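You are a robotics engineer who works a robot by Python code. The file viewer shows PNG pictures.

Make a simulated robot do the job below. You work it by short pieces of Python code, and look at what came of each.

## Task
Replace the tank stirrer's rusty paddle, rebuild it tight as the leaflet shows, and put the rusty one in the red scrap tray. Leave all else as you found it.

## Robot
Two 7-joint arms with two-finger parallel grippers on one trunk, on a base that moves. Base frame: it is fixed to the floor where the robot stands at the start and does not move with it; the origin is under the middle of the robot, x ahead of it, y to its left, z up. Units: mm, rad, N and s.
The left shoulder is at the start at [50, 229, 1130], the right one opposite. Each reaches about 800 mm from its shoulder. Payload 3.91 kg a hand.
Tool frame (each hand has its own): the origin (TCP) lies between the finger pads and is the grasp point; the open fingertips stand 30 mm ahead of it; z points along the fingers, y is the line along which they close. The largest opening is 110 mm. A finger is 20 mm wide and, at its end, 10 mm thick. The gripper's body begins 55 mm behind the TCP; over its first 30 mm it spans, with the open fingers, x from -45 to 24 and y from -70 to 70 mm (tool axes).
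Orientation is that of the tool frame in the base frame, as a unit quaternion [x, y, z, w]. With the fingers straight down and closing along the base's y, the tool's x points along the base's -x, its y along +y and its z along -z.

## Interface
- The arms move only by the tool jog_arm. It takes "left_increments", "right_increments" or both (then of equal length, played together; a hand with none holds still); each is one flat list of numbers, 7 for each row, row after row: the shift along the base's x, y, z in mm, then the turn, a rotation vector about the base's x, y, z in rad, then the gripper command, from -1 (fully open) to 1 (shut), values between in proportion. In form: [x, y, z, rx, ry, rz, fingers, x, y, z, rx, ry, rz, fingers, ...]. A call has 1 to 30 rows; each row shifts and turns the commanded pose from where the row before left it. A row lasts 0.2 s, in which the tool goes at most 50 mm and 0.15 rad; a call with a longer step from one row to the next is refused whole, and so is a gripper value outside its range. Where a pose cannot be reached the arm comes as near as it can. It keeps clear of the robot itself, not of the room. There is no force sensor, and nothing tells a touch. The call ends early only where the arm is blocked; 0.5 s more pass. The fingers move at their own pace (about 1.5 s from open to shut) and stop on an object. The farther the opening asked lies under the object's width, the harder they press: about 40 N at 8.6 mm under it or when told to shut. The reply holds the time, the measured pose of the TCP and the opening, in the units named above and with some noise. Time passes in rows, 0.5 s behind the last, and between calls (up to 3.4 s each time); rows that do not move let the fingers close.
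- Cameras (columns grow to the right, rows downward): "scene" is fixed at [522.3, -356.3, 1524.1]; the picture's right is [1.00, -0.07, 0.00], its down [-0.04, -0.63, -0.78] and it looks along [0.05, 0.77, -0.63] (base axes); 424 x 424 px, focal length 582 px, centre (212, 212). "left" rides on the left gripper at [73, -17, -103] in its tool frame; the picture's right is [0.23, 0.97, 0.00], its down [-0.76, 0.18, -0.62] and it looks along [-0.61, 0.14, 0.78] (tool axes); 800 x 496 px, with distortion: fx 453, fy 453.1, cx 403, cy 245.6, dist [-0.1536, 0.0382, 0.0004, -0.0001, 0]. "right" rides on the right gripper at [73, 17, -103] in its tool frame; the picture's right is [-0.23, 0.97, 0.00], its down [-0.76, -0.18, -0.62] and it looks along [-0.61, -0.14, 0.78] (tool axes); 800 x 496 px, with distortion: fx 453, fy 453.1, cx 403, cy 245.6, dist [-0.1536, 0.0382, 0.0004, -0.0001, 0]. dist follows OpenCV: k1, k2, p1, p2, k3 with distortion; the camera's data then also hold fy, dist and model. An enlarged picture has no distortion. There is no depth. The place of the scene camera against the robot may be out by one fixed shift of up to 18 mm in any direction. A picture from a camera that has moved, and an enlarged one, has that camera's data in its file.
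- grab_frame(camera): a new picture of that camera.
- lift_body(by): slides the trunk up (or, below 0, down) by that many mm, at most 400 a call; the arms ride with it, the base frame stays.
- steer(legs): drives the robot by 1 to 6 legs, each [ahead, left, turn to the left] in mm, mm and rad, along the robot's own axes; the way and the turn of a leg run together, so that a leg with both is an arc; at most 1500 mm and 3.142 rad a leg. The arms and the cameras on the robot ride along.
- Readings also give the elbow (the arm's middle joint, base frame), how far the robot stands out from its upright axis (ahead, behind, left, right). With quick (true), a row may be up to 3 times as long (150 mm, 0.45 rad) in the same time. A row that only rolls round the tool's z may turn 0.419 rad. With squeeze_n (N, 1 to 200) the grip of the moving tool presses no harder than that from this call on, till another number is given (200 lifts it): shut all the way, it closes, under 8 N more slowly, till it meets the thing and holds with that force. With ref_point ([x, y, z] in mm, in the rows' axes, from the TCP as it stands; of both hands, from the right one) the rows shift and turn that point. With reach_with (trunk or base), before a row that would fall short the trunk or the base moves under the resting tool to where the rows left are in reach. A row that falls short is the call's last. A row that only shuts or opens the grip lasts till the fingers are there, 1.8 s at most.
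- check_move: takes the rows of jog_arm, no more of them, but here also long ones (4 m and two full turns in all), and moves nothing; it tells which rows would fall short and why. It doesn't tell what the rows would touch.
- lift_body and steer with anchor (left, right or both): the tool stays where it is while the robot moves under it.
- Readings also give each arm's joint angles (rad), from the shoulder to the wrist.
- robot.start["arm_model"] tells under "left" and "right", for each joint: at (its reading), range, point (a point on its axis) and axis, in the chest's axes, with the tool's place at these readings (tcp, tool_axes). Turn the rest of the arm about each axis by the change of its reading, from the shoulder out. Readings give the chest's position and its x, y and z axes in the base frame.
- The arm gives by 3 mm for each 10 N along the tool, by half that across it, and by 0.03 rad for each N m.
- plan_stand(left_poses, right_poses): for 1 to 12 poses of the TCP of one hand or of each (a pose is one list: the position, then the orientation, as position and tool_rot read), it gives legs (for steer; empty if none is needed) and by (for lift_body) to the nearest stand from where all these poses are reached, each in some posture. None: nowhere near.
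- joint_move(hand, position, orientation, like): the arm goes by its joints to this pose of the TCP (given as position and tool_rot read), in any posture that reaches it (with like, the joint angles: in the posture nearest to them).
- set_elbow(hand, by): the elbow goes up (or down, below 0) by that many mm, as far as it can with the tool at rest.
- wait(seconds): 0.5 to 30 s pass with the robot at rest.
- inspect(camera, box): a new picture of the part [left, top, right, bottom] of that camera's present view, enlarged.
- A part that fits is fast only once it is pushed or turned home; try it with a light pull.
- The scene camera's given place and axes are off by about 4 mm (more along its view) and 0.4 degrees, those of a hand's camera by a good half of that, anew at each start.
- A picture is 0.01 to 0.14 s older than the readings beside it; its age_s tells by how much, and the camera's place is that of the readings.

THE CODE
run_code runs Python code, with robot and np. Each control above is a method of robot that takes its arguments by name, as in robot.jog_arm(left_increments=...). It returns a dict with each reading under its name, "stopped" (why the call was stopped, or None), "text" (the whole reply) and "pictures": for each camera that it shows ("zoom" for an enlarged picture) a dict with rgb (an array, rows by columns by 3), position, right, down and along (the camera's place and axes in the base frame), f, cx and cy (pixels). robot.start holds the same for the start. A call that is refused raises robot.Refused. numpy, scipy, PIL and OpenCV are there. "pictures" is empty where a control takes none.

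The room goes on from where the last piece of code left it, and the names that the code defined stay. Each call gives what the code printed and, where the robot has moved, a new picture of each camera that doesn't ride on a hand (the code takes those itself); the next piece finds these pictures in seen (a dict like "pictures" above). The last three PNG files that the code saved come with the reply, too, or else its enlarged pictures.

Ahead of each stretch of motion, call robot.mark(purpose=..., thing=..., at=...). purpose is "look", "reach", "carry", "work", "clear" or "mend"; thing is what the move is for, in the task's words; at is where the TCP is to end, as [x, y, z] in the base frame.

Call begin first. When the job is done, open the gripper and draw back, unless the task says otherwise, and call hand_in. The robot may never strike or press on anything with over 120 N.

Request:
begin()

```text
The code runs in /workdir/runs/start0.
time_s: 0.0
left_position: [380.4, 351.7, 1091.9]
left_tool_rot: [-0.001, 1.0, 0.0, 0.0]
left_width: 109.8
left_joint angles: [-0.302, 2.094, 0.506, 1.913, 2.091, -1.543, 0.546]
left_elbow: [116.7, 492.5, 1281.2]
right_position: [410.5, -61.0, 1159.4]
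right_tool_rot: [0.0, 1.0, 0.0, 0.0]
right_width: 110.1
right_joint angles: [1.845, 0.354, -1.208, 1.59, -1.276, 2.011, -1.791]
right_elbow: [333.3, -320.4, 1217.2]
trunk travel left (down, up): [-350.0, 153.0]
robot x, y, heading: [-0.2, -1.7, 0.002]
stands out: [457.0, 295.0, 566.0, 386.0]
chest position: [-0.1, -0.1, 1130.2]
chest axes: [[1.0, 0.0, 0.0], [0.0, 1.0, 0.0], [0.0, 0.0, 1.0]]
at 0 s; pictures: scene
```

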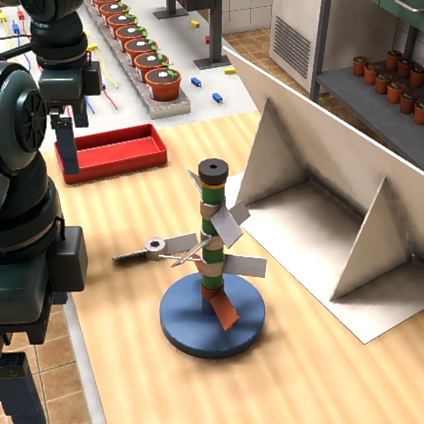

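```python
import pprint
from PIL import Image
print({k:v for k,v in robot.start.items() if k not in ('pictures','text')})
for c,p in robot.start['pictures'].items():
    print(c,{k:v for k,v in p.items() if k!='rgb'})
L=robot.grab_frame(camera='left'); R=robot.grab_frame(camera='right')
def sv(r,name):
    for c,p in r['pictures'].items():
        Image.fromarray(p['rgb']).save(name); print(c,{k:v for k,v in p.items() if k!='rgb'})
        return p
pl=sv(L,'l0.png'); pr=sv(R,'r0.png')
z=robot.inspect(camera='scene',box=[100,140,320,360]); pz=sv(z,'z0.png')
```

```text
{'stopped': None, 'time_s': 0.0, 'left_position': [380.4, 351.7, 1091.9], 'left_tool_rot': [-0.001, 1.0, 0.0, 0.0], 'left_width': 109.8, 'left_joint angles': [-0.302, 2.094, 0.506, 1.913, 2.091, -1.543, 0.546], 'left_elbow': [116.7, 492.5, 1281.2], 'right_position': [410.5, -61.0, 1159.4], 'right_tool_rot': [0.0, 1.0, 0.0, 0.0], 'right_width': 110.1, 'right_joint angles': [1.845, 0.354, -1.208, 1.59, -1.276, 2.011, -1.791], 'right_elbow': [333.3, -320.4, 1217.2], 'trunk travel left (down, up)': [-350.0, 153.0], 'robot x, y, heading': [-0.2, -1.7, 0.002], 'stands out': [457.0, 295.0, 566.0, 386.0], 'chest position': [-0.1, -0.1, 1130.2], 'chest axes': [[1.0, 0.0, 0.0], [0.0, 1.0, 0.0], [0.0, 0.0, 1.0]], 'arm_model': {'left': {'at': [-0.30124, 2.09509, 0.50545, 1.91236, 2.09143, -1.54287, 0.54664], 'range': [[-1.15192, 2.96706], [-0.40143, 2.56563], [-2.56563, 2.56563], [0.03491, 2.51327], [-2.86234, 2.86234], [-2.00713, 2.00713], [-3.00197, 3.00197]], 'point': [[50.0, 164.6, 0.0], [50.0, 229.0, 0.0], [63.8, 309.5, 44.5], [115.3, 492.5, 151.0], [206.5, 457.4, 158.3], [380.9, 351.7, 152.7], [380.9, 351.7, 97.7]], 'axis': [[0.0, -1.0, 0.0], [0.955, 0.0, -0.2968], [-0.1486, -0.8656, -0.4781], [0.2377, 0.4381, -0.867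], [-0.8547, 0.5184, 0.0277], [-0.5186, -0.855, -0.0004], [-0.0004, -0.0002, 1.0]], 'slides': [False, False, False, False, False, False, False], 'tcp': [381.0, 351.7, -37.3], 'tool_axes': [[-1.0, -0.0013, -0.0004], [-0.0013, 1.0, 0.0002], [0.0004, 0.0002, -1.0]]}, 'right': {'at': [1.84499, 0.35413, -1.20707, 1.59034, -1.27618, 2.00992, -1.79106], 'range': [[-1.15192, 2.96706], [-0.40143, 2.56563], [-2.56563, 2.56563], [0.03491, 2.51327], [-2.86234, 2.86234], [-2.00713, 2.00713], [-3.00197, 3.00197]], 'point': [[50.0, -164.6, 0.0], [50.0, -229.0, 0.0], [134.0, -261.3, 23.6], [334.2, -319.0, 87.3], [371.4, -240.8, 133.4], [411.8, -60.6, 220.1], [411.7, -60.6, 165.1]], 'axis': [[0.0, -1.0, 0.0], [0.2707, 0.0, -0.9627], [0.9029, -0.3468, 0.2539], [-0.3718, -0.3337, 0.8663], [0.1981, 0.8832, 0.4252], [-0.9758, 0.2186, 0.0005], [-0.0005, 0.0001, -1.0]], 'slides': [False, False, False, False, False, False, False], 'tcp': [411.7, -60.6, 30.1], 'tool_axes': [[-1.0, 0.0002, 0.0005], [0.0002, 1.0, 0.0001], [-0.0005, 0.0001, -1.0]]}}}
scene {'position': array([ 522.3, -356.3, 1524.1]), 'right': array([ 0.9977, -0.0683,  0.    ]), 'down': array([-0.0431, -0.6303, -0.7752]), 'along': array([ 0.0529,  0.7734, -0.6317]), 'f': 582.5, 'cx': 212.0, 'cy': 212.0, 'age_s': 0.037}
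right {'position': array([ 339. ,  -44.2, 1263.9]), 'right': array([0.2272, 0.9739, 0.0011]), 'down': array([ 0.7612, -0.1782,  0.6236]), 'along': array([ 0.6075, -0.1408, -0.7818]), 'f': 453.0, 'cx': 403.0, 'cy': 245.6, 'fy': 453.1, 'dist': array([-1.536e-01,  3.820e-02,  4.000e-04, -1.000e-04,  0.000e+00]), 'model': 'radial', 'age_s': 0.037}
left {'position': array([ 308.1,  336. , 1195.6]), 'right': array([-2.291e-01,  9.734e-01, -4.000e-04]), 'down': array([0.7609, 0.1793, 0.6235]), 'along': array([ 0.6071,  0.1425, -0.7818]), 'f': 453.0, 'cx': 403.0, 'cy': 245.6, 'fy': 453.1, 'dist': array([-1.536e-01,  3.820e-02,  4.000e-04, -1.000e-04,  0.000e+00]), 'model': 'radial', 'age_s': 0.018}
left {'position': array([ 308.1,  336. , 1195.6]), 'right': array([-2.291e-01,  9.734e-01, -4.000e-04]), 'down': array([0.7609, 0.1793, 0.6235]), 'along': array([ 0.6071,  0.1425, -0.7818]), 'f': 453.0, 'cx': 403.0, 'cy': 245.6, 'fy': 453.1, 'dist': array([-1.536e-01,  3.820e-02,  4.000e-04, -1.000e-04,  0.000e+00]), 'model': 'radial', 'age_s': 0.018}
right {'position': array([ 339. ,  -44.2, 1263.9]), 'right': array([0.2272, 0.9739, 0.0011]), 'down': array([ 0.7612, -0.1782,  0.6236]), 'along': array([ 0.6075, -0.1408, -0.7818]), 'f': 453.0, 'cx': 403.0, 'cy': 245.6, 'fy': 453.1, 'dist': array([-1.536e-01,  3.820e-02,  4.000e-04, -1.000e-04,  0.000e+00]), 'model': 'radial', 'age_s': 0.037}
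zoom {'position': array([ 522.3, -356.3, 1524.1]), 'right': array([ 0.9977, -0.0683,  0.    ]), 'down': array([-0.0431, -0.6303, -0.7752]), 'along': array([ 0.0529,  0.7734, -0.6317]), 'f': 1122.6, 'cx': 215.9, 'cy': 138.8, 'age_s': 0.037}
at 0 s; pictures: l0.png, r0.png, z0.png
```

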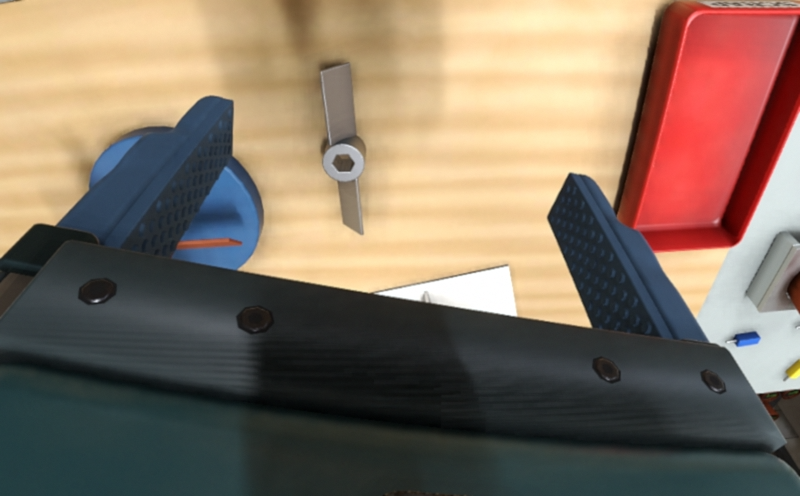

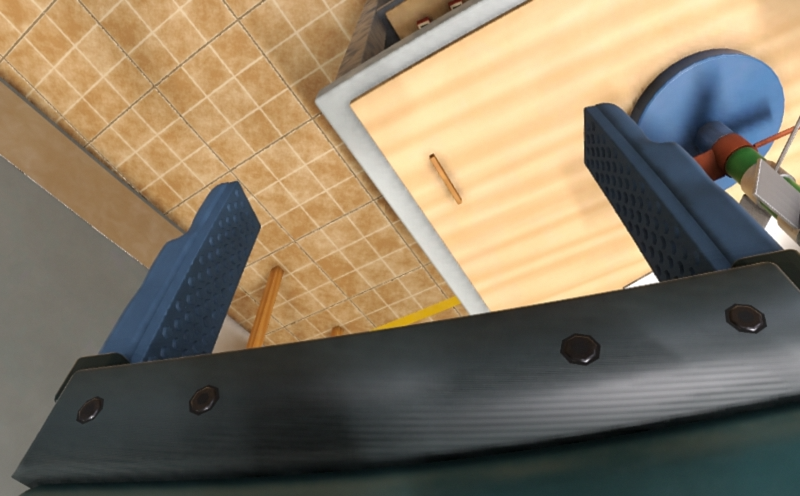

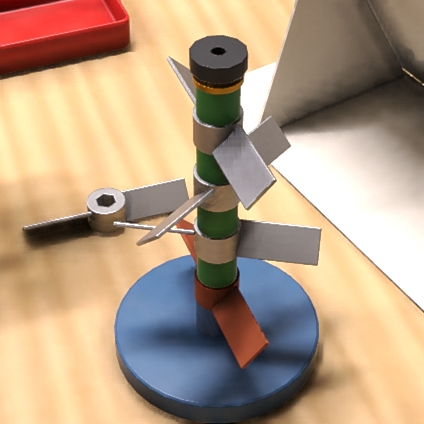

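```python
def zoom(cam,box,name):
    z=robot.inspect(camera=cam,box=box); p=z['pictures']['zoom']; Image.fromarray(p['rgb']).save(name); return p
Image.fromarray(robot.start['pictures']['scene']['rgb']).resize((1272,1272),Image.LANCZOS).save('s0.png')
a=zoom('scene',[212,30,424,242],'z1.png')
b=zoom('scene',[212,180,424,392],'z2.png')
```

```text
at 0 s; pictures: s0.png, z1.png, z2.png
```

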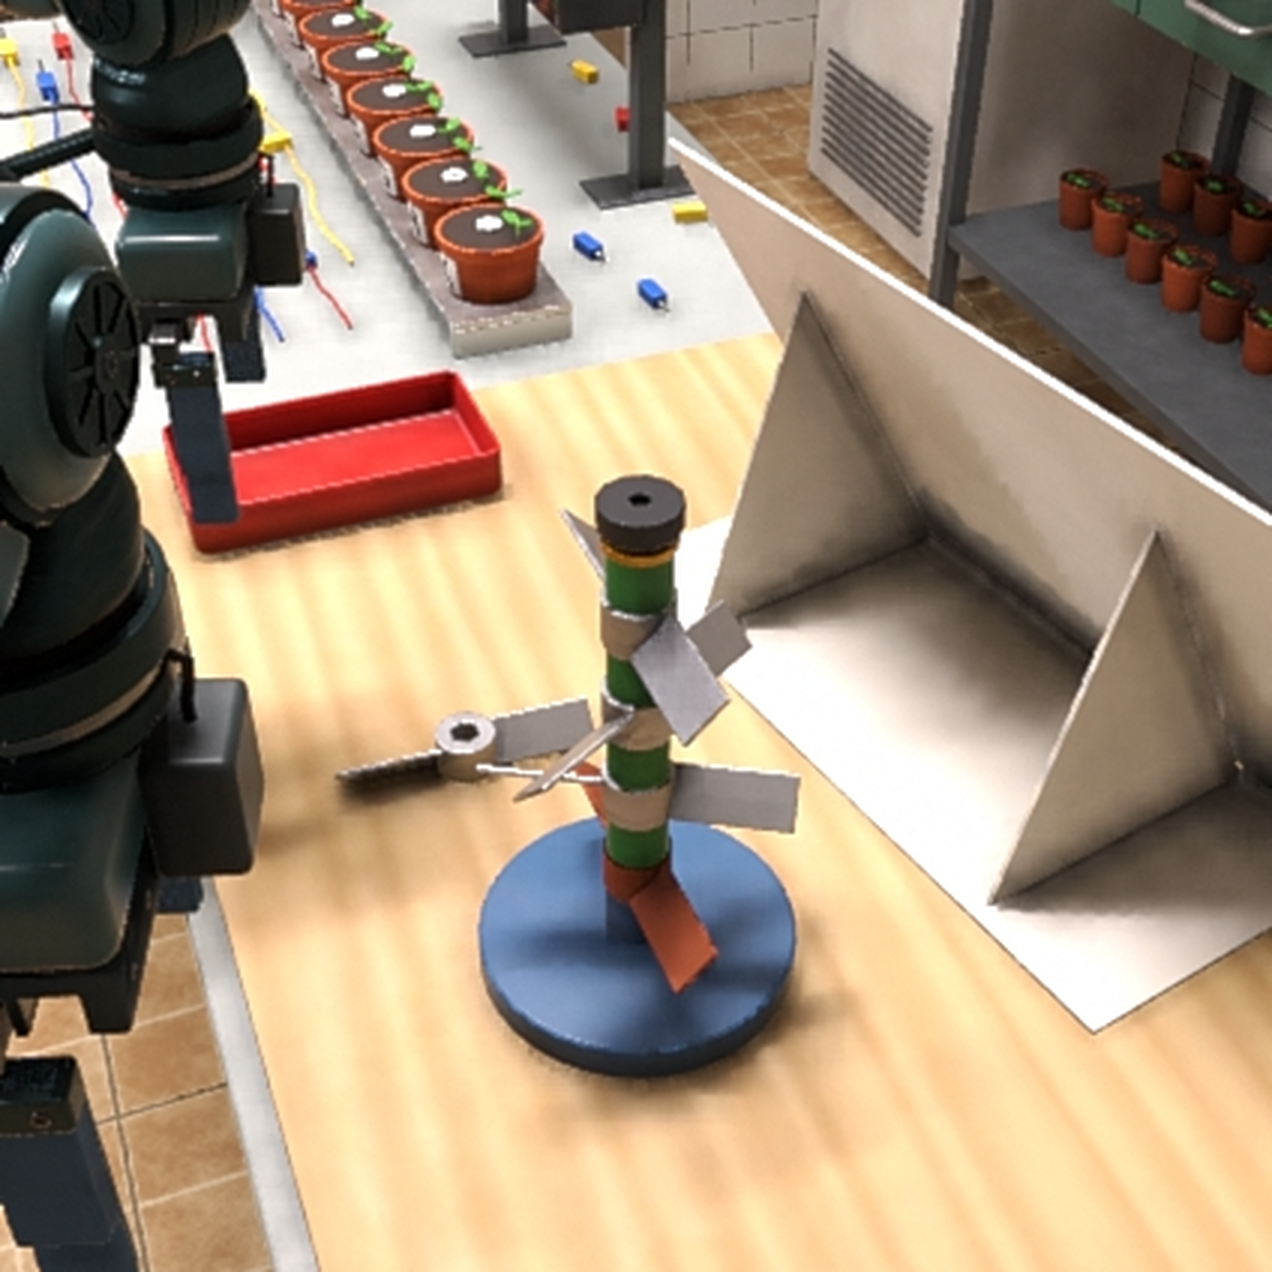

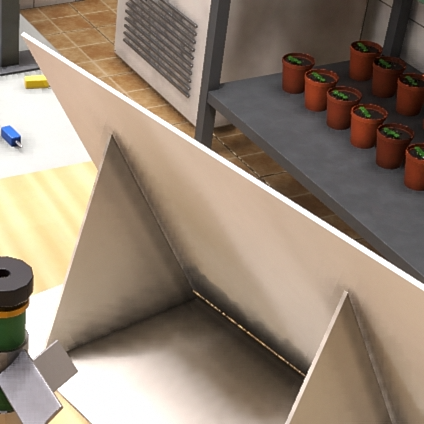

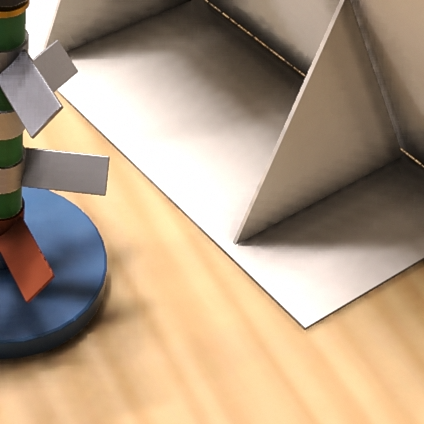

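```python
import cv2
from scipy.spatial.transform import Rotation as Rot
np.set_printoptions(precision=3,suppress=True,linewidth=160)
def ray(p,u,v):
    if 'dist' in p and p['dist'] is not None:
        K=np.array([[p['f'],0,p['cx']],[0,p.get('fy',p['f']),p['cy']],[0,0,1]])
        x,y=cv2.undistortPointsIter(np.array([[[u,v]]],float),K,np.array(p['dist']),None,None,(3,100,1e-10))[0,0]
    else:
        x=(u-p['cx'])/p['f']; y=(v-p['cy'])/p['f']
    d=x*np.array(p['right'])+y*np.array(p['down'])+np.array(p['along'])
    return np.array(p['position'],float),d/np.linalg.norm(d)
def proj(p,X):
    X=np.atleast_2d(np.array(X,float))-p['position']
    x=X@p['right']/(X@p['along']); y=X@p['down']/(X@p['along'])
    if 'dist' in p and p['dist'] is not None:
        k1,k2,p1,p2,k3=p['dist']; r2=x*x+y*y; s=1+k1*r2+k2*r2**2+k3*r2**3
        x,y=x*s+2*p1*x*y+p2*(r2+2*x*x), y*s+p1*(r2+2*y*y)+2*p2*x*y
    return np.stack([p['f']*x+p['cx'],p.get('fy',p['f'])*y+p['cy']],1)
def onz(p,u,v,z):
    o,d=ray(p,u,v); return o+d*(z-o[2])/d[2]
def tri(*obs):
    A=np.zeros((3,3));b=np.zeros(3);rs=[]
    for p,u,v in obs:
        o,d=ray(p,u,v);M=np.eye(3)-np.outer(d,d);A+=M;b+=M@o;rs.append((o,M))
    X=np.linalg.solve(A,b); return X,[round(float(np.linalg.norm(M@(X-o))),1) for o,M in rs]
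ps=robot.start['pictures']['scene']
print('spare hub top',tri((pz,106,200),(pl,343,162)))
print('stand corner near-left',tri((ps,365,343),(pr,623,289)))
print('tray corner',tri((ps,166,151),(pl,637,236)), )
a=zoom('left',[260,40,440,250],'z1.png'); zl1=a
b=zoom('right',[600,30,800,260],'z2.png'); zr1=b
c=zoom('scene',[165,150,265,250],'z3.png'); zs1=c
```

```text
spare hub top (array([475.632, 330.83 , 899.837]), [4.0, 4.0])
stand corner near-left (array([766.445, 134.491, 878.937]), [0.4, 0.4])
tray corner (array([493.356, 596.746, 894.015]), [8.9, 8.9])
at 0 s; pictures: z1.png, z2.png, z3.png
```

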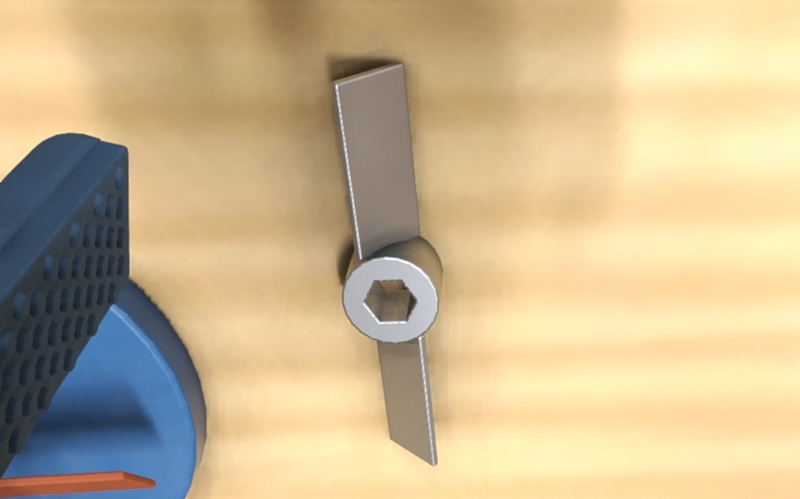

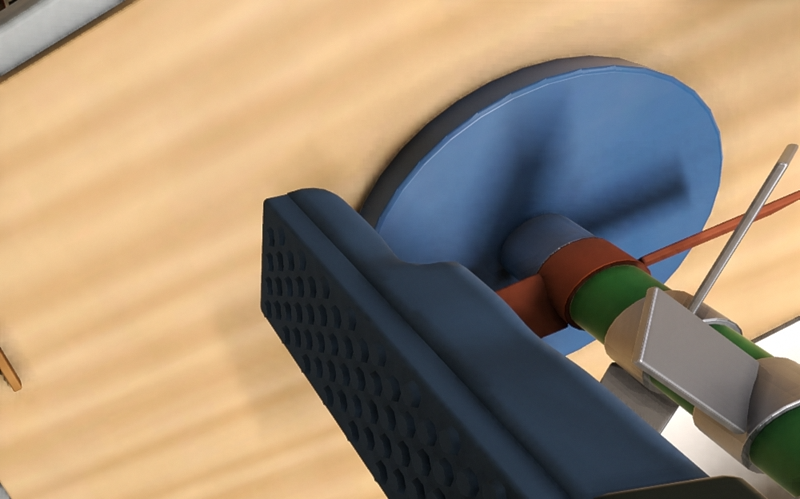

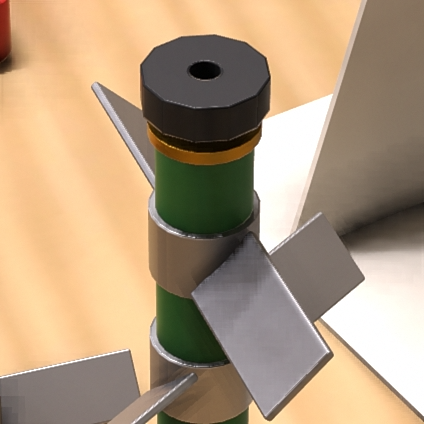

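```python
T=875
for n,(u,v) in dict(basecorner=(365,343),gus_tip=(331,300),gus_back=(412,256),gus2_back=(309,180),gus2_tip=(243,205),tray1=(68,183),tray2=(167,164),tableedge1=(106,423),tableedge2=(72,300)).items():
    print(n,onz(ps,u,v,T))
print('base centre',onz(ps,212.3,310,T+14))
print('left cam stand corner',onz(pl,508,266,T))
print('right cam table corner',onz(pr,351,103,T),onz(pr,316,100,T),onz(pr,490,310,T),onz(pr,530,0,T))
print('pen',onz(pr,432,155,T),onz(pr,460,203,T))
# board
A=onz(ps,412,256,T+2);B=onz(ps,309,180,T+2)
e=(B-A)/np.linalg.norm(B-A); n=np.array([e[1],-e[0],0]); print(e,n,np.linalg.norm(B-A))
def onplane(p,u,v,P,N):
    o,d=ray(p,u,v); return o+d*((P-o)@N)/(d@N)
g1=onplane(ps,385.5,177,A,e); g2=onplane(ps,268,97,B,e); print(g1,g2)
up=(g1-A)/np.linalg.norm(g1-A); print(up,(g2-B)/np.linalg.norm(g2-B))
N=np.cross(e,up); print(N)
print(onplane(ps,223.5,46.5,A,N),onplane(ps,424,173,A,N),onplane(ps,260,113,A,N))
```

```text
basecorner [768.129 137.92  875.   ]
gus_tip [739.193 219.477 875.   ]
gus_back [891.118 304.162 875.   ]
gus2_back [766.253 521.471 875.   ]
gus2_tip [633.387 454.407 875.   ]
tray1 [312.616 542.935 875.   ]
tray2 [498.724 593.211 875.   ]
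tableedge1 [419.676  40.283 875.   ]
tableedge2 [354.652 245.802 875.   ]
base centre [560.769 199.803 889.   ]
left cam stand corner [558.283 496.907 875.   ]
right cam table corner [ 472.525 -122.432  875.   ] [ 462.243 -151.957  875.   ] [766.361 -31.646 875.   ] [419.764  41.657 875.   ]
pen [539.968 -62.257 875.   ] [600.115 -44.641 875.   ]
[-0.498  0.867  0.   ] [0.867 0.498 0.   ] 249.85526023369832
[ 790.355  244.882 1079.351] [ 666.749  462.023 1084.62 ]
[-0.428 -0.246  0.87 ] [-0.417 -0.24   0.877]
[0.754 0.433 0.494]
[ 597.841  490.56  1157.757] [ 795.79   159.961 1145.561] [ 666.753  530.964 1017.083]
at 0 s; pictures: none, as the robot has not moved
```

```python
AM=robot.start['arm_model']
def fk(hand,q,chest=np.array([0,0,1130.]),CA=np.eye(3),full=False):
    m=AM[hand]; R=np.eye(3); t=np.zeros(3); pts=[]
    for i in range(7):
        a=np.array(m['axis'][i]);a=a/np.linalg.norm(a);p=np.array(m['point'][i])
        pts.append(CA@(R@p+t)+chest)
        Ri=Rot.from_rotvec(a*(q[i]-m['at'][i])).as_matrix()
        t=t+R@(p-Ri@p); R=R@Ri
    P=CA@(R@np.array(m['tcp'])+t)+chest; Rt=CA@R@np.array(m['tool_axes']).T
    return (P,Rt,pts) if full else (P,Rt)
from scipy.optimize import least_squares
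def ik(hand,P,Rt,q0,chest=np.array([0,0,1130.]),CA=np.eye(3),marg=0.05,w=1.0):
    rg=np.array(AM[hand]['range']); lo=rg[:,0]+marg; hi=rg[:,1]-marg
    q0=np.clip(q0,lo+1e-3,hi-1e-3)
    def f(q):
        p,r=fk(hand,q,chest,CA)
        return np.r_[p-P,300*Rot.from_matrix(r@Rt.T).as_rotvec(),w*(q-q0)]
    s=least_squares(f,q0,bounds=(lo,hi)); e=f(s.x)
    return s.x,np.linalg.norm(e[:3]),np.linalg.norm(e[3:6])/300
print(fk('left',robot.start['left_joint angles']))
# spare paddle dims
zt=900
for n,(u,v) in dict(c=(390.5,300),l=(343,299),r=(438,300),t=(390,257),b=(391,342),hexl=(363,301),hexr=(417,300),h1=(376,280),h2=(403,279),h3=(405,321),h4=(379,323),tipA=(335,83),tipB=(435,463)).items():
    print(n,onz(zl1,u,v,zt))
print(onz(zl1,402,65,877),onz(zl1,390,438,877))
# stirrer axis: heights along vertical through base centre
C=onz(ps,212.3,310,T+14)
def onaxis(p,u,v,C,r=0):
    o,d=ray(p,u,v); h=d[:2]/np.linalg.norm(d[:2]); s=((C[:2]-o[:2])@h-r)/np.linalg.norm(d[:2]); return o+d*s
print('nut top',onaxis(zs1,205.5,70,C),'nut l/r',onaxis(zs1,140,72,C),onaxis(zs1,271,70,C))
print('spacer l/r',onaxis(zs1,156,190,C),onaxis(zs1,254,190,C),'hub',onaxis(zs1,149,240,C),onaxis(zs1,259,215,C))
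print('base',onaxis(pz,114,327,C),onaxis(pz,319,327,C))
for v in [336,308,288,262,237,212,183,153,124,93,88,82,66]:
    print(v,onaxis(pz,217,v,C,17))
```

```text
(array([ 380.872,  351.642, 1092.373]), array([[-1., -0., -0.],
       [-0.,  1., -0.],
       [ 0., -0., -1.]]))
c [472.05  329.547 900.   ]
l [475.192 314.645 900.   ]
r [468.549 344.406 900.   ]
t [457.225 327.171 900.   ]
b [487.387 332.01  900.   ]
hexl [474.433 320.992 900.   ]
hexr [470.097 337.837 900.   ]
h1 [466.086 324.021 900.   ]
h2 [463.777 332.3   900.   ]
h3 [478.542 335.283 900.   ]
h4 [481.22  327.137 900.   ]
tipA [408.333 304.339 900.   ]
tipB [533.534 354.953 900.   ]
[406.314 320.756 877.   ] [543.208 337.596 877.   ]
nut top [ 562.031  199.712 1137.981] nut l/r [ 544.114  200.455 1137.651] [ 579.85   197.821 1138.445]
spacer l/r [ 548.043  200.391 1096.815] [ 575.815  198.351 1096.922] hub [ 545.82   200.434 1078.71 ] [ 577.361  198.155 1087.972]
base [485.594 194.795 901.267] [634.555 184.486 901.394]
336 [559.976 182.816 899.34 ]
308 [559.957 182.818 929.185]
288 [559.944 182.819 949.669]
262 [559.928 182.82  975.323]
237 [559.914 182.821 999.006]
212 [ 559.899  182.822 1021.782]
183 [ 559.883  182.823 1047.131]
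153 [ 559.868  182.824 1072.22 ]
124 [ 559.853  182.825 1095.444]
93 [ 559.838  182.826 1119.224]
88 [ 559.836  182.826 1122.963]
82 [ 559.833  182.827 1127.415]
66 [ 559.826  182.827 1139.107]
at 0 s; pictures: none, as the robot has not moved
```

```python
CAM={'left':dict(p=np.array([73,-17,-103.]),r=np.array([0.23,0.97,0]),d=np.array([-0.76,0.18,-0.62]),a=np.array([-0.61,0.14,0.78])),
     'right':dict(p=np.array([73,17,-103.]),r=np.array([-0.23,0.97,0]),d=np.array([-0.76,-0.18,-0.62]),a=np.array([-0.61,-0.14,0.78]))}
for h,pp in (('left',pl),('right',pr)):
    Rt=Rot.from_quat(robot.start[h+'_tool_rot']).as_matrix()
    CAM[h]=dict(p=CAM[h]['p'],r=Rt.T@pp['right'],d=Rt.T@pp['down'],a=Rt.T@pp['along'])
def camat(hand,P,Rt):
    c=CAM[hand]; return dict(position=P+Rt@c['p'],right=Rt@c['r'],down=Rt@c['d'],along=Rt@c['a'],f=453.,fy=453.1,cx=403.,cy=245.6,dist=pl['dist'])
BN=N/np.linalg.norm(N); Bup=up; Be=e; BA=(A+B)/2; BC=BA+157*Bup
from scipy.optimize import minimize
rg=np.array(AM['left']['range'])
def cost(q,ch):
    P,Rt,pts=fk('left',q,ch,full=True); c=camat('left',P,Rt)
    v=c['position']-BC; d=np.linalg.norm(v)
    tgt=c['along']+c['down']*(-0.26); tgt/=np.linalg.norm(tgt)
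    pen=30*np.sum((tgt+v/d)**2)
    body=[P+Rt@np.array(x) for x in [(0,60,30),(0,-60,30),(-45,70,-55),(-45,-70,-55),(90,0,-103),(0,0,-150)]]+pts[3:]
    for b in body:
        pen+=max(0,1215-b[2])**2*1e-3
    return -(v@BN)/d+pen+1e-3*max(0,330-d)**2*0.1
for ch in ([0,0,1130],[0,0,1280],[70,20,1280]):
  best=[]
  rng=np.random.default_rng(0)
  for k in range(8):
    q0=np.array(robot.start['left_joint angles'])+rng.normal(0,0.6 if k else 0,7)
    s=minimize(cost,np.clip(q0,rg[:,0]+.2,rg[:,1]-.2),args=(np.array(ch,float),),bounds=list(zip(rg[:,0]+.15,rg[:,1]-.15)),method='L-BFGS-B')
    best.append((s.fun,s.x))
  best.sort(key=lambda t:t[0])
  for f_,q in best[:3]:
    P,Rt=fk('left',q,np.array(ch,float)); print(ch,round(f_,3),q,P,Rot.from_matrix(Rt).as_quat(),'z',Rt[:,2],'x',Rt[:,0],camat('left',P,Rt)['position'])
```

```text
[0, 0, 1130] -0.343 [-1.002  2.416  1.269  0.458  2.18  -1.319  2.852] [ 643.973  471.719 1250.361] [ 0.916 -0.01   0.375  0.143] z [ 0.684 -0.271 -0.677] x [0.718 0.089 0.69 ] [ 628.032  522.358 1366.157]
[0, 0, 1130] -0.343 [-1.002  2.416  1.269  0.458  2.18  -1.319  2.852] [ 643.973  471.719 1250.361] [ 0.916 -0.01   0.375  0.143] z [ 0.684 -0.271 -0.677] x [0.718 0.089 0.69 ] [ 628.032  522.358 1366.157]
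[0, 0, 1130] -0.343 [-1.002  2.416  1.269  0.458  2.18  -1.319  2.852] [ 643.974  471.718 1250.361] [ 0.916 -0.01   0.375  0.143] z [ 0.684 -0.271 -0.677] x [0.718 0.089 0.69 ] [ 628.033  522.356 1366.157]
[0, 0, 1280] -0.482 [ 1.878  0.299  2.412  0.185 -2.21  -1.27   2.831] [ 702.887  424.998 1250.587] [0.961 0.067 0.26  0.07 ] z [ 0.509 -0.099 -0.855] x [0.856 0.164 0.49 ] [ 711.437  463.902 1371.584]
[0, 0, 1280] -0.417 [-1.002  2.416  0.675  0.608  2.66  -1.092  2.852] [ 658.946  479.71  1289.214] [0.936 0.041 0.322 0.139] z [ 0.613 -0.233 -0.755] x [0.79  0.167 0.591] [ 653.606  532.131 1405.19 ]
[0, 0, 1280] -0.417 [-1.002  2.416  0.675  0.608  2.66  -1.092  2.852] [ 658.945  479.711 1289.214] [0.936 0.041 0.322 0.139] z [ 0.613 -0.233 -0.755] x [0.79  0.167 0.591] [ 653.606  532.133 1405.19 ]
[70, 20, 1280] -0.617 [ 1.883  0.263  2.134  0.185 -1.988 -1.474  2.852] [ 744.322  428.922 1252.556] [0.979 0.061 0.177 0.075] z [ 0.357 -0.125 -0.926] x [0.93  0.145 0.339] [ 773.877  469.145 1369.755]
[70, 20, 1280] -0.556 [-1.002  2.416  0.646  0.685  2.671 -1.176  2.852] [ 710.579  474.104 1258.073] [0.955 0.013 0.251 0.157] z [ 0.484 -0.294 -0.824] x [0.873 0.104 0.476] [ 725.401  528.143 1372.472]
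[70, 20, 1280] -0.556 [-1.002  2.416  0.646  0.685  2.671 -1.176  2.852] [ 710.578  474.105 1258.073] [0.955 0.013 0.251 0.157] z [ 0.484 -0.294 -0.824] x [0.873 0.104 0.476] [ 725.401  528.144 1372.472]
at 0 s; pictures: none, as the robot has not moved
```

```python
def RT(psi,th):
    psi=np.radians(psi); th=np.radians(th)
    z=np.array([np.cos(th)*np.cos(psi),np.cos(th)*np.sin(psi),-np.sin(th)]); x=np.array([np.sin(th)*np.cos(psi),np.sin(th)*np.sin(psi),np.cos(th)])
    return np.stack([x,np.cross(z,x),z],1)
def Q(Rt): return Rot.from_matrix(Rt).as_quat().tolist()
def sols(hand,P,Rt,ch=np.array([0,0,1130.]),n=30,seed=0):
    rg=np.array(AM[hand]['range']); rng=np.random.default_rng(seed); out={}
    for k in range(n):
        q0=rng.uniform(rg[:,0],rg[:,1]); q,ep,er=ik(hand,P,Rt,q0,ch,w=0.01)
        if ep<1 and er<0.01:
            key=(q[1]>1.57,q[5]>0,q[6]>0); m=np.min(np.minimum(q-rg[:,0],rg[:,1]-q))
            if key not in out or m>out[key][0]: out[key]=(m,q)
    return out
for hand,psi,z in [('left',-72,940),('left',-72,1170),('left',-12,985),('left',-12,1170),('right',48,1035),('right',48,1170)]:
    Rt=RT(psi,30); P=np.array([560,200,z])-20*Rt[:,2]
    print(hand,psi,z)
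    for k,(m,q) in sols(hand,P,Rt).items(): print('   ',round(m,2),q,'elbow',fk(hand,q,full=True)[2][3])
print('nut')
for k,(m,q) in sols('left',np.array([560,200,1150]),RT(0,90)).items(): print('   ',round(m,2),q,'elbow',fk('left',q,full=True)[2][3])
```

```text
left -72 940
    1.06 [ 1.102  0.979 -1.148  1.447 -0.911  0.952 -1.158] elbow [ 221.491  476.046 1052.182]
    0.07 [-1.083  2.424  0.422  1.447 -2.653 -0.796  1.098] elbow [ 269.676  426.645 1225.794]
    0.13 [ 0.675  0.143  0.298  1.447  1.048 -1.881  2.046] elbow [256.078 278.982 902.996]
    0.05 [-1.102  2.395  0.472  1.447  0.422  0.781 -2.001] elbow [ 266.526  432.908 1219.639]
left -72 1170
    0.78 [ 1.678  0.947 -1.256  1.37  -0.843  1.223 -0.804] elbow [ 244.718  469.523 1157.02 ]
    0.05 [-0.612  2.493  0.378  1.37  -2.812 -1.044  1.621] elbow [ 209.757  410.371 1325.14 ]
    0.24 [-0.75   2.325  0.72   1.37  -0.036  1.014 -1.286] elbow [ 212.251  445.97  1281.974]
    0.05 [ 1.174  0.327  0.064  1.37   1.318 -1.957  2.512] elbow [ 328.032  329.851 1035.004]
left -12 985
    0.25 [ 1.067  1.011 -1.118  2.114 -2.614  1.031  1.   ] elbow [ 211.571  482.206 1050.767]
    0.4 [ 0.655  0.783 -0.587  2.114  0.49  -1.204 -2.482] elbow [201.758 439.87  959.706]
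    0.11 [-1.001  2.265  0.737  2.114 -2.756  0.732  1.749] elbow [ 233.756  458.658 1229.943]
    0.05 [-1.102  2.205  0.867  2.114  0.426 -0.767 -1.512] elbow [ 230.718  469.658 1206.957]
left -12 1170
    0.51 [ 1.712  0.978 -1.243  2.003 -2.086  1.227  0.87 ] elbow [ 236.177  475.478 1162.91 ]
    0.51 [ 1.373  0.851 -0.81   2.003  0.937 -1.436 -2.41 ] elbow [ 263.747  452.562 1101.214]
    0.28 [-0.868  2.167  1.219  2.003 -1.964  0.938  1.029] elbow [ 199.355  474.84  1247.28 ]
    0.16 [-0.993  2.148  1.37   2.003  1.152 -1.005 -2.147] elbow [ 207.682  478.038 1228.057]
right 48 1035
    0.14 [ 1.041 -0.159 -0.86   1.429  0.508 -1.14  -2.858] elbow [ 318.591 -165.075  987.649]
    0.44 [ 1.428  0.035 -1.361  1.429 -2.35   0.866  0.704] elbow [ 357.904 -220.488 1089.826]
right 48 1170
    0.05 [ 2.566 -0.309 -2.516  1.31   0.449  0.181 -0.619] elbow [ 222.326 -123.553 1365.96 ]
    0.41 [ 1.747  0.004 -1.323  1.31  -2.005  0.943  0.613] elbow [ 354.381 -210.832 1189.269]
    0.18 [ 1.381 -0.206 -0.784  1.311  0.7   -1.29  -2.819] elbow [ 347.781 -151.705 1087.071]
nut
    0.17 [ 2.032  0.442 -1.718  1.016 -1.242  1.834  0.587] elbow [ 309.841  343.749 1255.748]
    0.05 [ 1.896  0.443 -1.435  1.016  1.686 -1.957 -2.525] elbow [ 322.608  343.883 1224.78 ]
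at 0 s; pictures: none, as the robot has not moved
```

```python
ch=np.array([0,0,1280.]); rg=np.array(AM['left']['range'])
lo=rg[:,0]+.15; hi=rg[:,1]-.15; lo[3]=0.4
s=minimize(cost,np.array([2.0,0.4,-1.7,0.5,-1.2,1.2,0.3]),args=(ch,),bounds=list(zip(lo,hi)),method='L-BFGS-B')
qlook=s.x; P,Rt=fk('left',qlook,ch); c=camat('left',P,Rt); print(s.fun,qlook,P,Q(Rt),Rt,c['position'])
corn=[BA+sx*198*Be+h*Bup for sx,h in ((1,315),(-1,315),(-1,0),(1,0))]
print(proj(c,corn))
q0=np.array(robot.start['left_joint angles'])
for t in np.linspace(0,1,11):
    q=q0+(qlook-q0)*t; p,r,pts=fk('left',q,ch,full=True); print(round(t,1),p,r[:,2],pts[3],pts[5])
```

```text
-0.4708092467387111 [ 1.835  0.556 -1.713  0.4   -1.292  1.253 -0.033] [ 699.738  424.676 1250.425] [0.9591516113763424, 0.06795589307412438, 0.2657629271831799, 0.06913934860621457] [[ 0.85   0.094  0.519]
 [ 0.167 -0.981 -0.097]
 [ 0.5    0.169 -0.849]] [ 706.682  463.496 1371.553]
[[133.862 364.735]
 [738.938 179.507]
 [513.434  40.82 ]
 [163.441 107.489]]
0.0 [ 380.872  351.642 1242.373] [-0. -0. -1.] [ 115.327  492.673 1430.686] [ 380.858  351.744 1432.373]
0.1 [ 453.896  467.543 1264.189] [ 0.439  0.087 -0.894] [  79.492  516.058 1395.   ] [ 370.395  451.092 1434.063]
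0.2 [ 488.887  587.364 1280.977] [ 0.697  0.273 -0.663] [  61.378  531.552 1349.494] [ 356.432  535.457 1406.919]
0.3 [ 506.201  676.644 1280.282] [ 0.805  0.432 -0.408] [  63.315  538.6   1301.618] [ 353.273  594.689 1357.719]
0.4 [ 532.885  714.901 1267.097] [ 0.861  0.478 -0.176] [  84.643  536.998 1259.179] [ 369.363  624.122 1300.557]
0.5 [ 581.213  696.277 1252.053] [0.927 0.376 0.003] [ 121.813  526.912 1229.133] [ 405.11   624.949 1251.449]
0.6 [ 642.058  627.325 1239.905] [0.988 0.128 0.087] [ 168.964  508.853 1216.546] [ 454.326  603.121 1223.445]
0.7 [ 693.951  529.986 1227.491] [ 0.981 -0.195  0.017] [ 218.861  483.624 1223.887] [ 507.642  567.114 1224.26 ]
0.8 [ 720.724  442.211 1212.779] [ 0.869 -0.437 -0.231] [ 264.004  452.258 1250.762] [ 555.556  525.242 1256.661]
0.9 [ 721.539  403.009 1209.557] [ 0.695 -0.423 -0.582] [ 297.705  415.922 1294.102] [ 589.512  483.266 1320.136]
1.0 [ 699.738  424.676 1250.425] [ 0.519 -0.097 -0.849] [ 314.969  375.842 1348.745] [ 601.121  442.971 1411.795]
at 0 s; pictures: none, as the robot has not moved
```

```python
def cost2(q,ch,zmin):
    P,Rt,pts=fk('left',q,ch,full=True); c=camat('left',P,Rt)
    v=c['position']-BC; d=np.linalg.norm(v)
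    tgt=c['along']+c['down']*(-0.2)+c['right']*(-0.02); tgt/=np.linalg.norm(tgt)
    pen=30*np.sum((tgt+v/d)**2)
    body=[P+Rt@np.array(x) for x in [(0,60,30),(0,-60,30),(-45,70,-55),(-45,-70,-55),(90,0,-103),(0,0,-150)]]+pts[4:]
    for b in body: pen+=max(0,zmin-b[2])**2*1e-3
    return -(v@BN)/d+pen
def bodypts(p,r): return np.array([p+r@np.array(x) for x in [(0,65,30),(0,-65,30),(-45,70,-55),(-45,-70,-55),(24,70,-55),(24,-70,-55),(100,0,-103),(-50,0,-150),(50,0,-150)]])
for zmin in (1280,1330):
    s=minimize(cost2,qlook,args=(ch,zmin),bounds=list(zip(lo,hi)),method='L-BFGS-B')
    ql=s.x; P,Rt=fk('left',ql,ch); c=camat('left',P,Rt); print(s.fun,ql,P,Q(Rt),c['position']); print(proj(c,corn))
    for t in np.linspace(0,1,11):
        q=q0+(ql-q0)*t; p,r,pts=fk('left',q,ch,full=True); print(round(t,1),p,bodypts(p,r)[:,2].min())
```

```text
-0.452017560376247 [ 1.94   0.562 -1.719  0.4   -1.318  1.277 -0.029] [ 693.814  432.728 1313.278] [0.9491369476055804, 0.06793106487966967, 0.30174263954086517, 0.058955954722040245] [ 691.438  468.769 1435.435]
[[175.64  335.917]
 [677.423 190.31 ]
 [493.047  79.588]
 [187.279 139.227]]
0.0 [ 380.872  351.642 1242.373] 1212.3508180219735
0.1 [ 454.504  467.914 1268.605] 1241.645096017888
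0.2 [ 489.265  588.065 1290.924] 1267.8169909879634
0.3 [ 506.218  677.287 1295.979] 1243.69810857711
0.4 [ 533.02   715.01  1288.975] 1210.8411362490015
0.5 [ 581.765  695.53  1281.054] 1196.8302945218188
0.6 [ 642.801  625.865 1276.737] 1196.82609013785
0.7 [ 694.612  528.807 1271.805] 1195.7451275697526
0.8 [ 721.396  443.127 1263.536] 1194.4269085010476
0.9 [ 721.344  407.624 1266.385] 1208.825108343274
1.0 [ 693.814  432.728 1313.278] 1279.0100340762754
7.7915611131805935 [ 2.817 -0.085  2.416  0.4    2.712 -1.857 -2.057] [ 338.171  410.378 1707.606] [0.5008356665865911, 0.736477942665512, 0.3967761932340582, -0.22210926933522862] [ 286.219  365.133 1814.755]
[[369.862 298.08 ]
 [401.97  530.376]
 [397.999 457.846]
 [375.432 291.359]]
0.0 [ 380.872  351.642 1242.373] 1212.3508180219735
0.1 [ 379.072  370.445 1400.754] 1362.3126367020361
0.2 [ 295.826  419.965 1532.262] 1480.649065892597
0.3 [ 167.407  494.007 1587.757] 1471.8490702358008
0.4 [  55.04   578.756 1553.673] 1427.7277057368628
0.5 [  14.493  655.37  1461.131] 1338.796014619417
0.6 [  66.632  703.964 1371.657] 1248.9253608386314
0.7 [ 185.16   708.081 1346.036] 1275.0801634164932
0.8 [ 308.853  658.572 1412.636] 1386.055313159803
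0.9 [ 372.205  555.921 1552.253] 1525.6450366416104
1.0 [ 338.171  410.378 1707.606] 1666.4845520230124
at 0 s; pictures: none, as the robot has not moved
```

```python
ql=np.array([1.94,0.562,-1.719,0.4,-1.318,1.277,-0.029])
lo2=np.maximum(lo,ql-0.5); hi2=np.minimum(hi,ql+0.5)
s=minimize(cost2,ql+np.array([.1,0,0,0,0,0,0]),args=(ch,1345),bounds=list(zip(lo2,hi2)),method='L-BFGS-B')
ql=s.x; Pl,Rl=fk('left',ql,ch); c=camat('left',Pl,Rl); print(s.fun,ql,Pl,Q(Rl),c['position']); print(proj(c,corn))
for t in np.linspace(0,1,11):
    q=q0+(ql-q0)*t; p,r,pts=fk('left',q,ch,full=True); print(round(t,1),p,bodypts(p,r)[:,2].min())
```

```text
-0.419992296307113 [ 2.059  0.561 -1.739  0.4   -1.337  1.355 -0.04 ] [ 673.241  436.751 1376.101] [0.9455840573085613, 0.05876395926521936, 0.31662767510191464, 0.04652421965934869] [ 667.473  469.053 1499.187]
[[212.344 297.771]
 [640.351 177.791]
 [484.637  89.542]
 [212.268 146.577]]
0.0 [ 380.872  351.642 1242.373] 1212.3508180219735
0.1 [ 455.759  468.063 1273.347] 1246.8153527089685
0.2 [ 490.641  588.251 1301.806] 1279.824965019749
0.3 [ 507.445  676.526 1313.246] 1254.5245030231915
0.4 [ 534.524  711.954 1313.091] 1227.8531208083175
0.5 [ 583.353  689.056 1312.867] 1221.9806541754872
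0.6 [ 643.064  615.907 1316.388] 1233.1799801567374
0.7 [ 691.91   517.406 1317.954] 1240.066493598188
0.8 [ 715.114  434.429 1314.58 ] 1242.0913399921096
0.9 [ 710.54   405.447 1322.718] 1267.4960379001907
1.0 [ 673.241  436.751 1376.101] 1344.1076811071298
at 0 s; pictures: none, as the robot has not moved
```

```python
S={}
def upd(r,show=True):
    global S
    S={k:v for k,v in r.items() if k not in('pictures','text')}
    if show:
        print('t',r.get('time_s'),'stopped',r.get('stopped'))
        for h in ('left','right'):
            if h+'_position' in r: print(' ',h,r[h+'_position'],r[h+'_tool_rot'],r[h+'_width'],r.get(h+'_joint angles'))
        print('  chest',r.get('chest position'))
    return r
robot.mark(purpose='look',thing='leaflet',at=Pl.round().tolist())
r=upd(robot.lift_body(by=150)); print(r['text'])
r=upd(robot.joint_move(hand='left',position=Pl.tolist(),orientation=Q(Rl),like=ql.tolist())); print(r['text'])
def grab(cam,name=None):
    r=robot.grab_frame(camera=cam); p=r['pictures'][cam]
    if name: Image.fromarray(p['rgb']).save(name)
    return p
pl1=grab('left','l1.png')
```

```text
t 2.4 stopped None
  left [381.3, 353.1, 1242.2] [-0.001, 1.0, 0.0, 0.0] 109.8 [-0.305, 2.091, 0.51, 1.913, 2.087, -1.545, 0.548]
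  right [412.3, -60.9, 1308.6] [0.0, 1.0, 0.0, -0.001] 110.1 [1.843, 0.356, -1.208, 1.592, -1.278, 2.009, -1.791]
  chest [0.5, -0.5, 1280.7]
time_s: 2.4
left_position: [381.3, 353.1, 1242.2]
left_tool_rot: [-0.001, 1.0, 0.0, 0.0]
left_width: 109.8
left_joint angles: [-0.305, 2.091, 0.51, 1.913, 2.087, -1.545, 0.548]
left_elbow: [115.3, 492.4, 1432.6]
right_position: [412.3, -60.9, 1308.6]
right_tool_rot: [0.0, 1.0, 0.0, -0.001]
right_width: 110.1
right_joint angles: [1.843, 0.356, -1.208, 1.592, -1.278, 2.009, -1.791]
right_elbow: [335.2, -319.7, 1365.2]
trunk travel left (down, up): [-500.0, 3.0]
robot x, y, heading: [-0.2, -1.7, 0.002]
stands out: [457.0, 295.0, 567.0, 387.0]
chest position: [0.5, -0.5, 1280.7]
chest axes: [[1.0, 0.0, -0.0002], [0.0, 1.0, -0.0001], [0.0002, 0.0001, 1.0]]
t 8.1 stopped None
  left [673.2, 437.3, 1376.1] [0.946, 0.058, 0.316, 0.046] 109.8 [2.054, 0.56, -1.724, 0.398, -1.351, 1.358, -0.042]
  right [411.2, -59.4, 1309.7] [0.0, 1.0, 0.0, 0.0] 110.1 [1.843, 0.354, -1.208, 1.592, -1.278, 2.009, -1.791]
  chest [0.3, -0.6, 1281.1]
time_s: 8.1
left_position: [673.2, 437.3, 1376.1]
left_tool_rot: [0.946, 0.058, 0.316, 0.046]
left_width: 109.8
left_joint angles: [2.054, 0.56, -1.724, 0.398, -1.351, 1.358, -0.042]
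left_elbow: [293.8, 376.8, 1404.6]
right_position: [411.2, -59.4, 1309.7]
right_tool_rot: [0.0, 1.0, 0.0, 0.0]
right_width: 110.1
right_joint angles: [1.843, 0.354, -1.208, 1.592, -1.278, 2.009, -1.791]
right_elbow: [333.8, -317.7, 1367.9]
trunk travel left (down, up): [-500.0, 3.0]
robot x, y, heading: [-0.2, -1.7, 0.002]
stands out: [704.0, 295.0, 511.0, 387.0]
chest position: [0.3, -0.6, 1281.1]
chest axes: [[1.0, 0.0, 0.0], [0.0, 1.0, 0.0], [0.0, 0.0, 1.0]]
at 8 s; pictures: scene, l1.png
```

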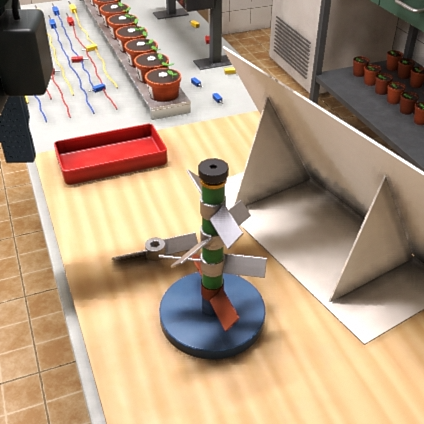

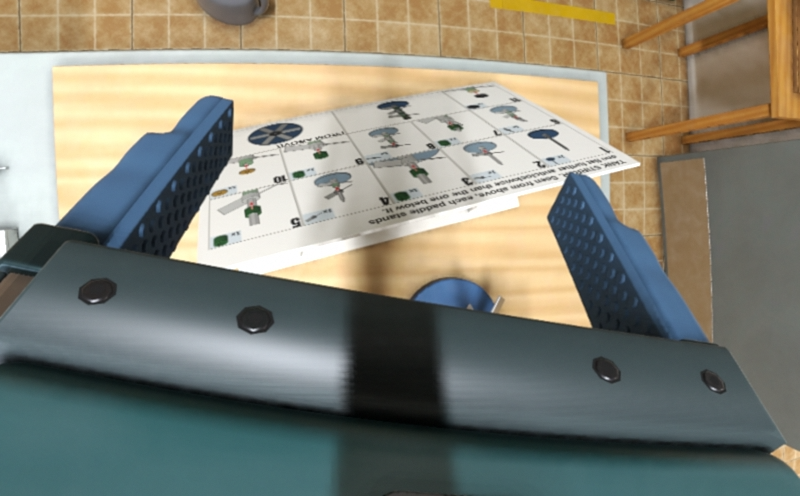

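```python
tiles=[]
for x0 in range(180,620,100):
    for y0 in (70,130,190):
        tiles.append(robot.inspect(camera='left',box=[x0,y0,x0+134,y0+83])['pictures']['zoom'])
def rectify(tiles,O,ex,ey,W,H,s):
    uu,vv=np.meshgrid(np.arange(int(W*s))/s,np.arange(int(H*s))/s)
    X=O+uu[...,None]*ex+vv[...,None]*ey
    out=np.zeros(uu.shape+(3,)); wt=np.zeros(uu.shape)
    for p in tiles:
        uv=proj(p,X.reshape(-1,3)).reshape(uu.shape+(2,)).astype(np.float32)
        h,w=p['rgb'].shape[:2]
        im=cv2.remap(p['rgb'],uv[...,0],uv[...,1],cv2.INTER_CUBIC)
        ww=np.clip(np.minimum(np.minimum(uv[...,0],w-1-uv[...,0]),np.minimum(uv[...,1],h-1-uv[...,1])),0,None)**2
        out+=im*ww[...,None]; wt+=ww
    return (out/np.maximum(wt,1e-6)[...,None]).astype(np.uint8)
im=rectify(tiles,BA-230*Be+340*Bup,Be,-Bup,460,370,3.6)
Image.fromarray(im).save('leaf.png'); print(im.shape)
```

```text
(1332, 1656, 3)
at 8 s; pictures: leaf.png
```

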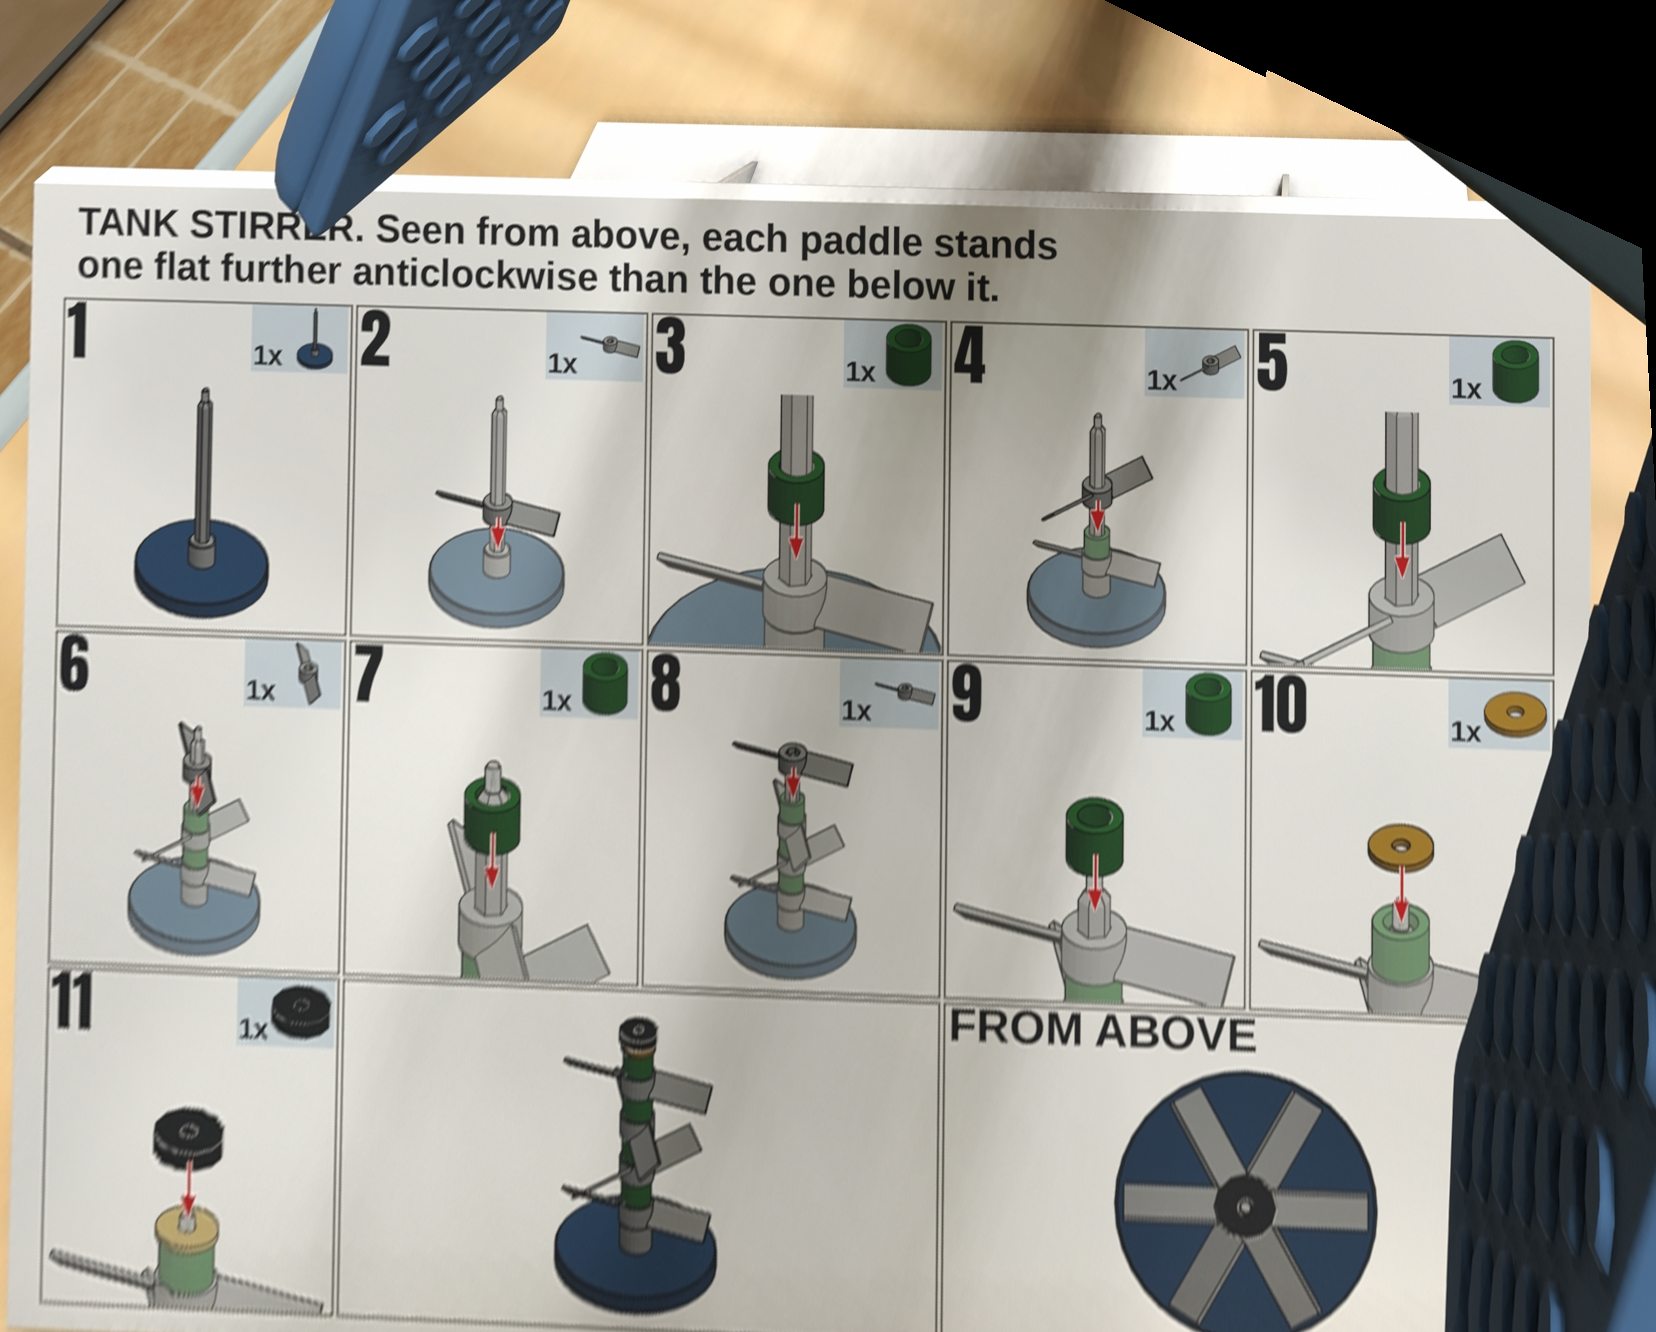

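```python
im=rectify(tiles,BA-240*Be+100*Bup,Be,-Bup,480,170,3.0)
Image.fromarray(im).save('leaf2.png')
pr1=grab('right','r1.png')
ps1=grab('scene')
zl2=zoom('left',[390,255,530,342],'z1.png')
```

```text
at 8 s; pictures: leaf2.png, r1.png, z1.png
```

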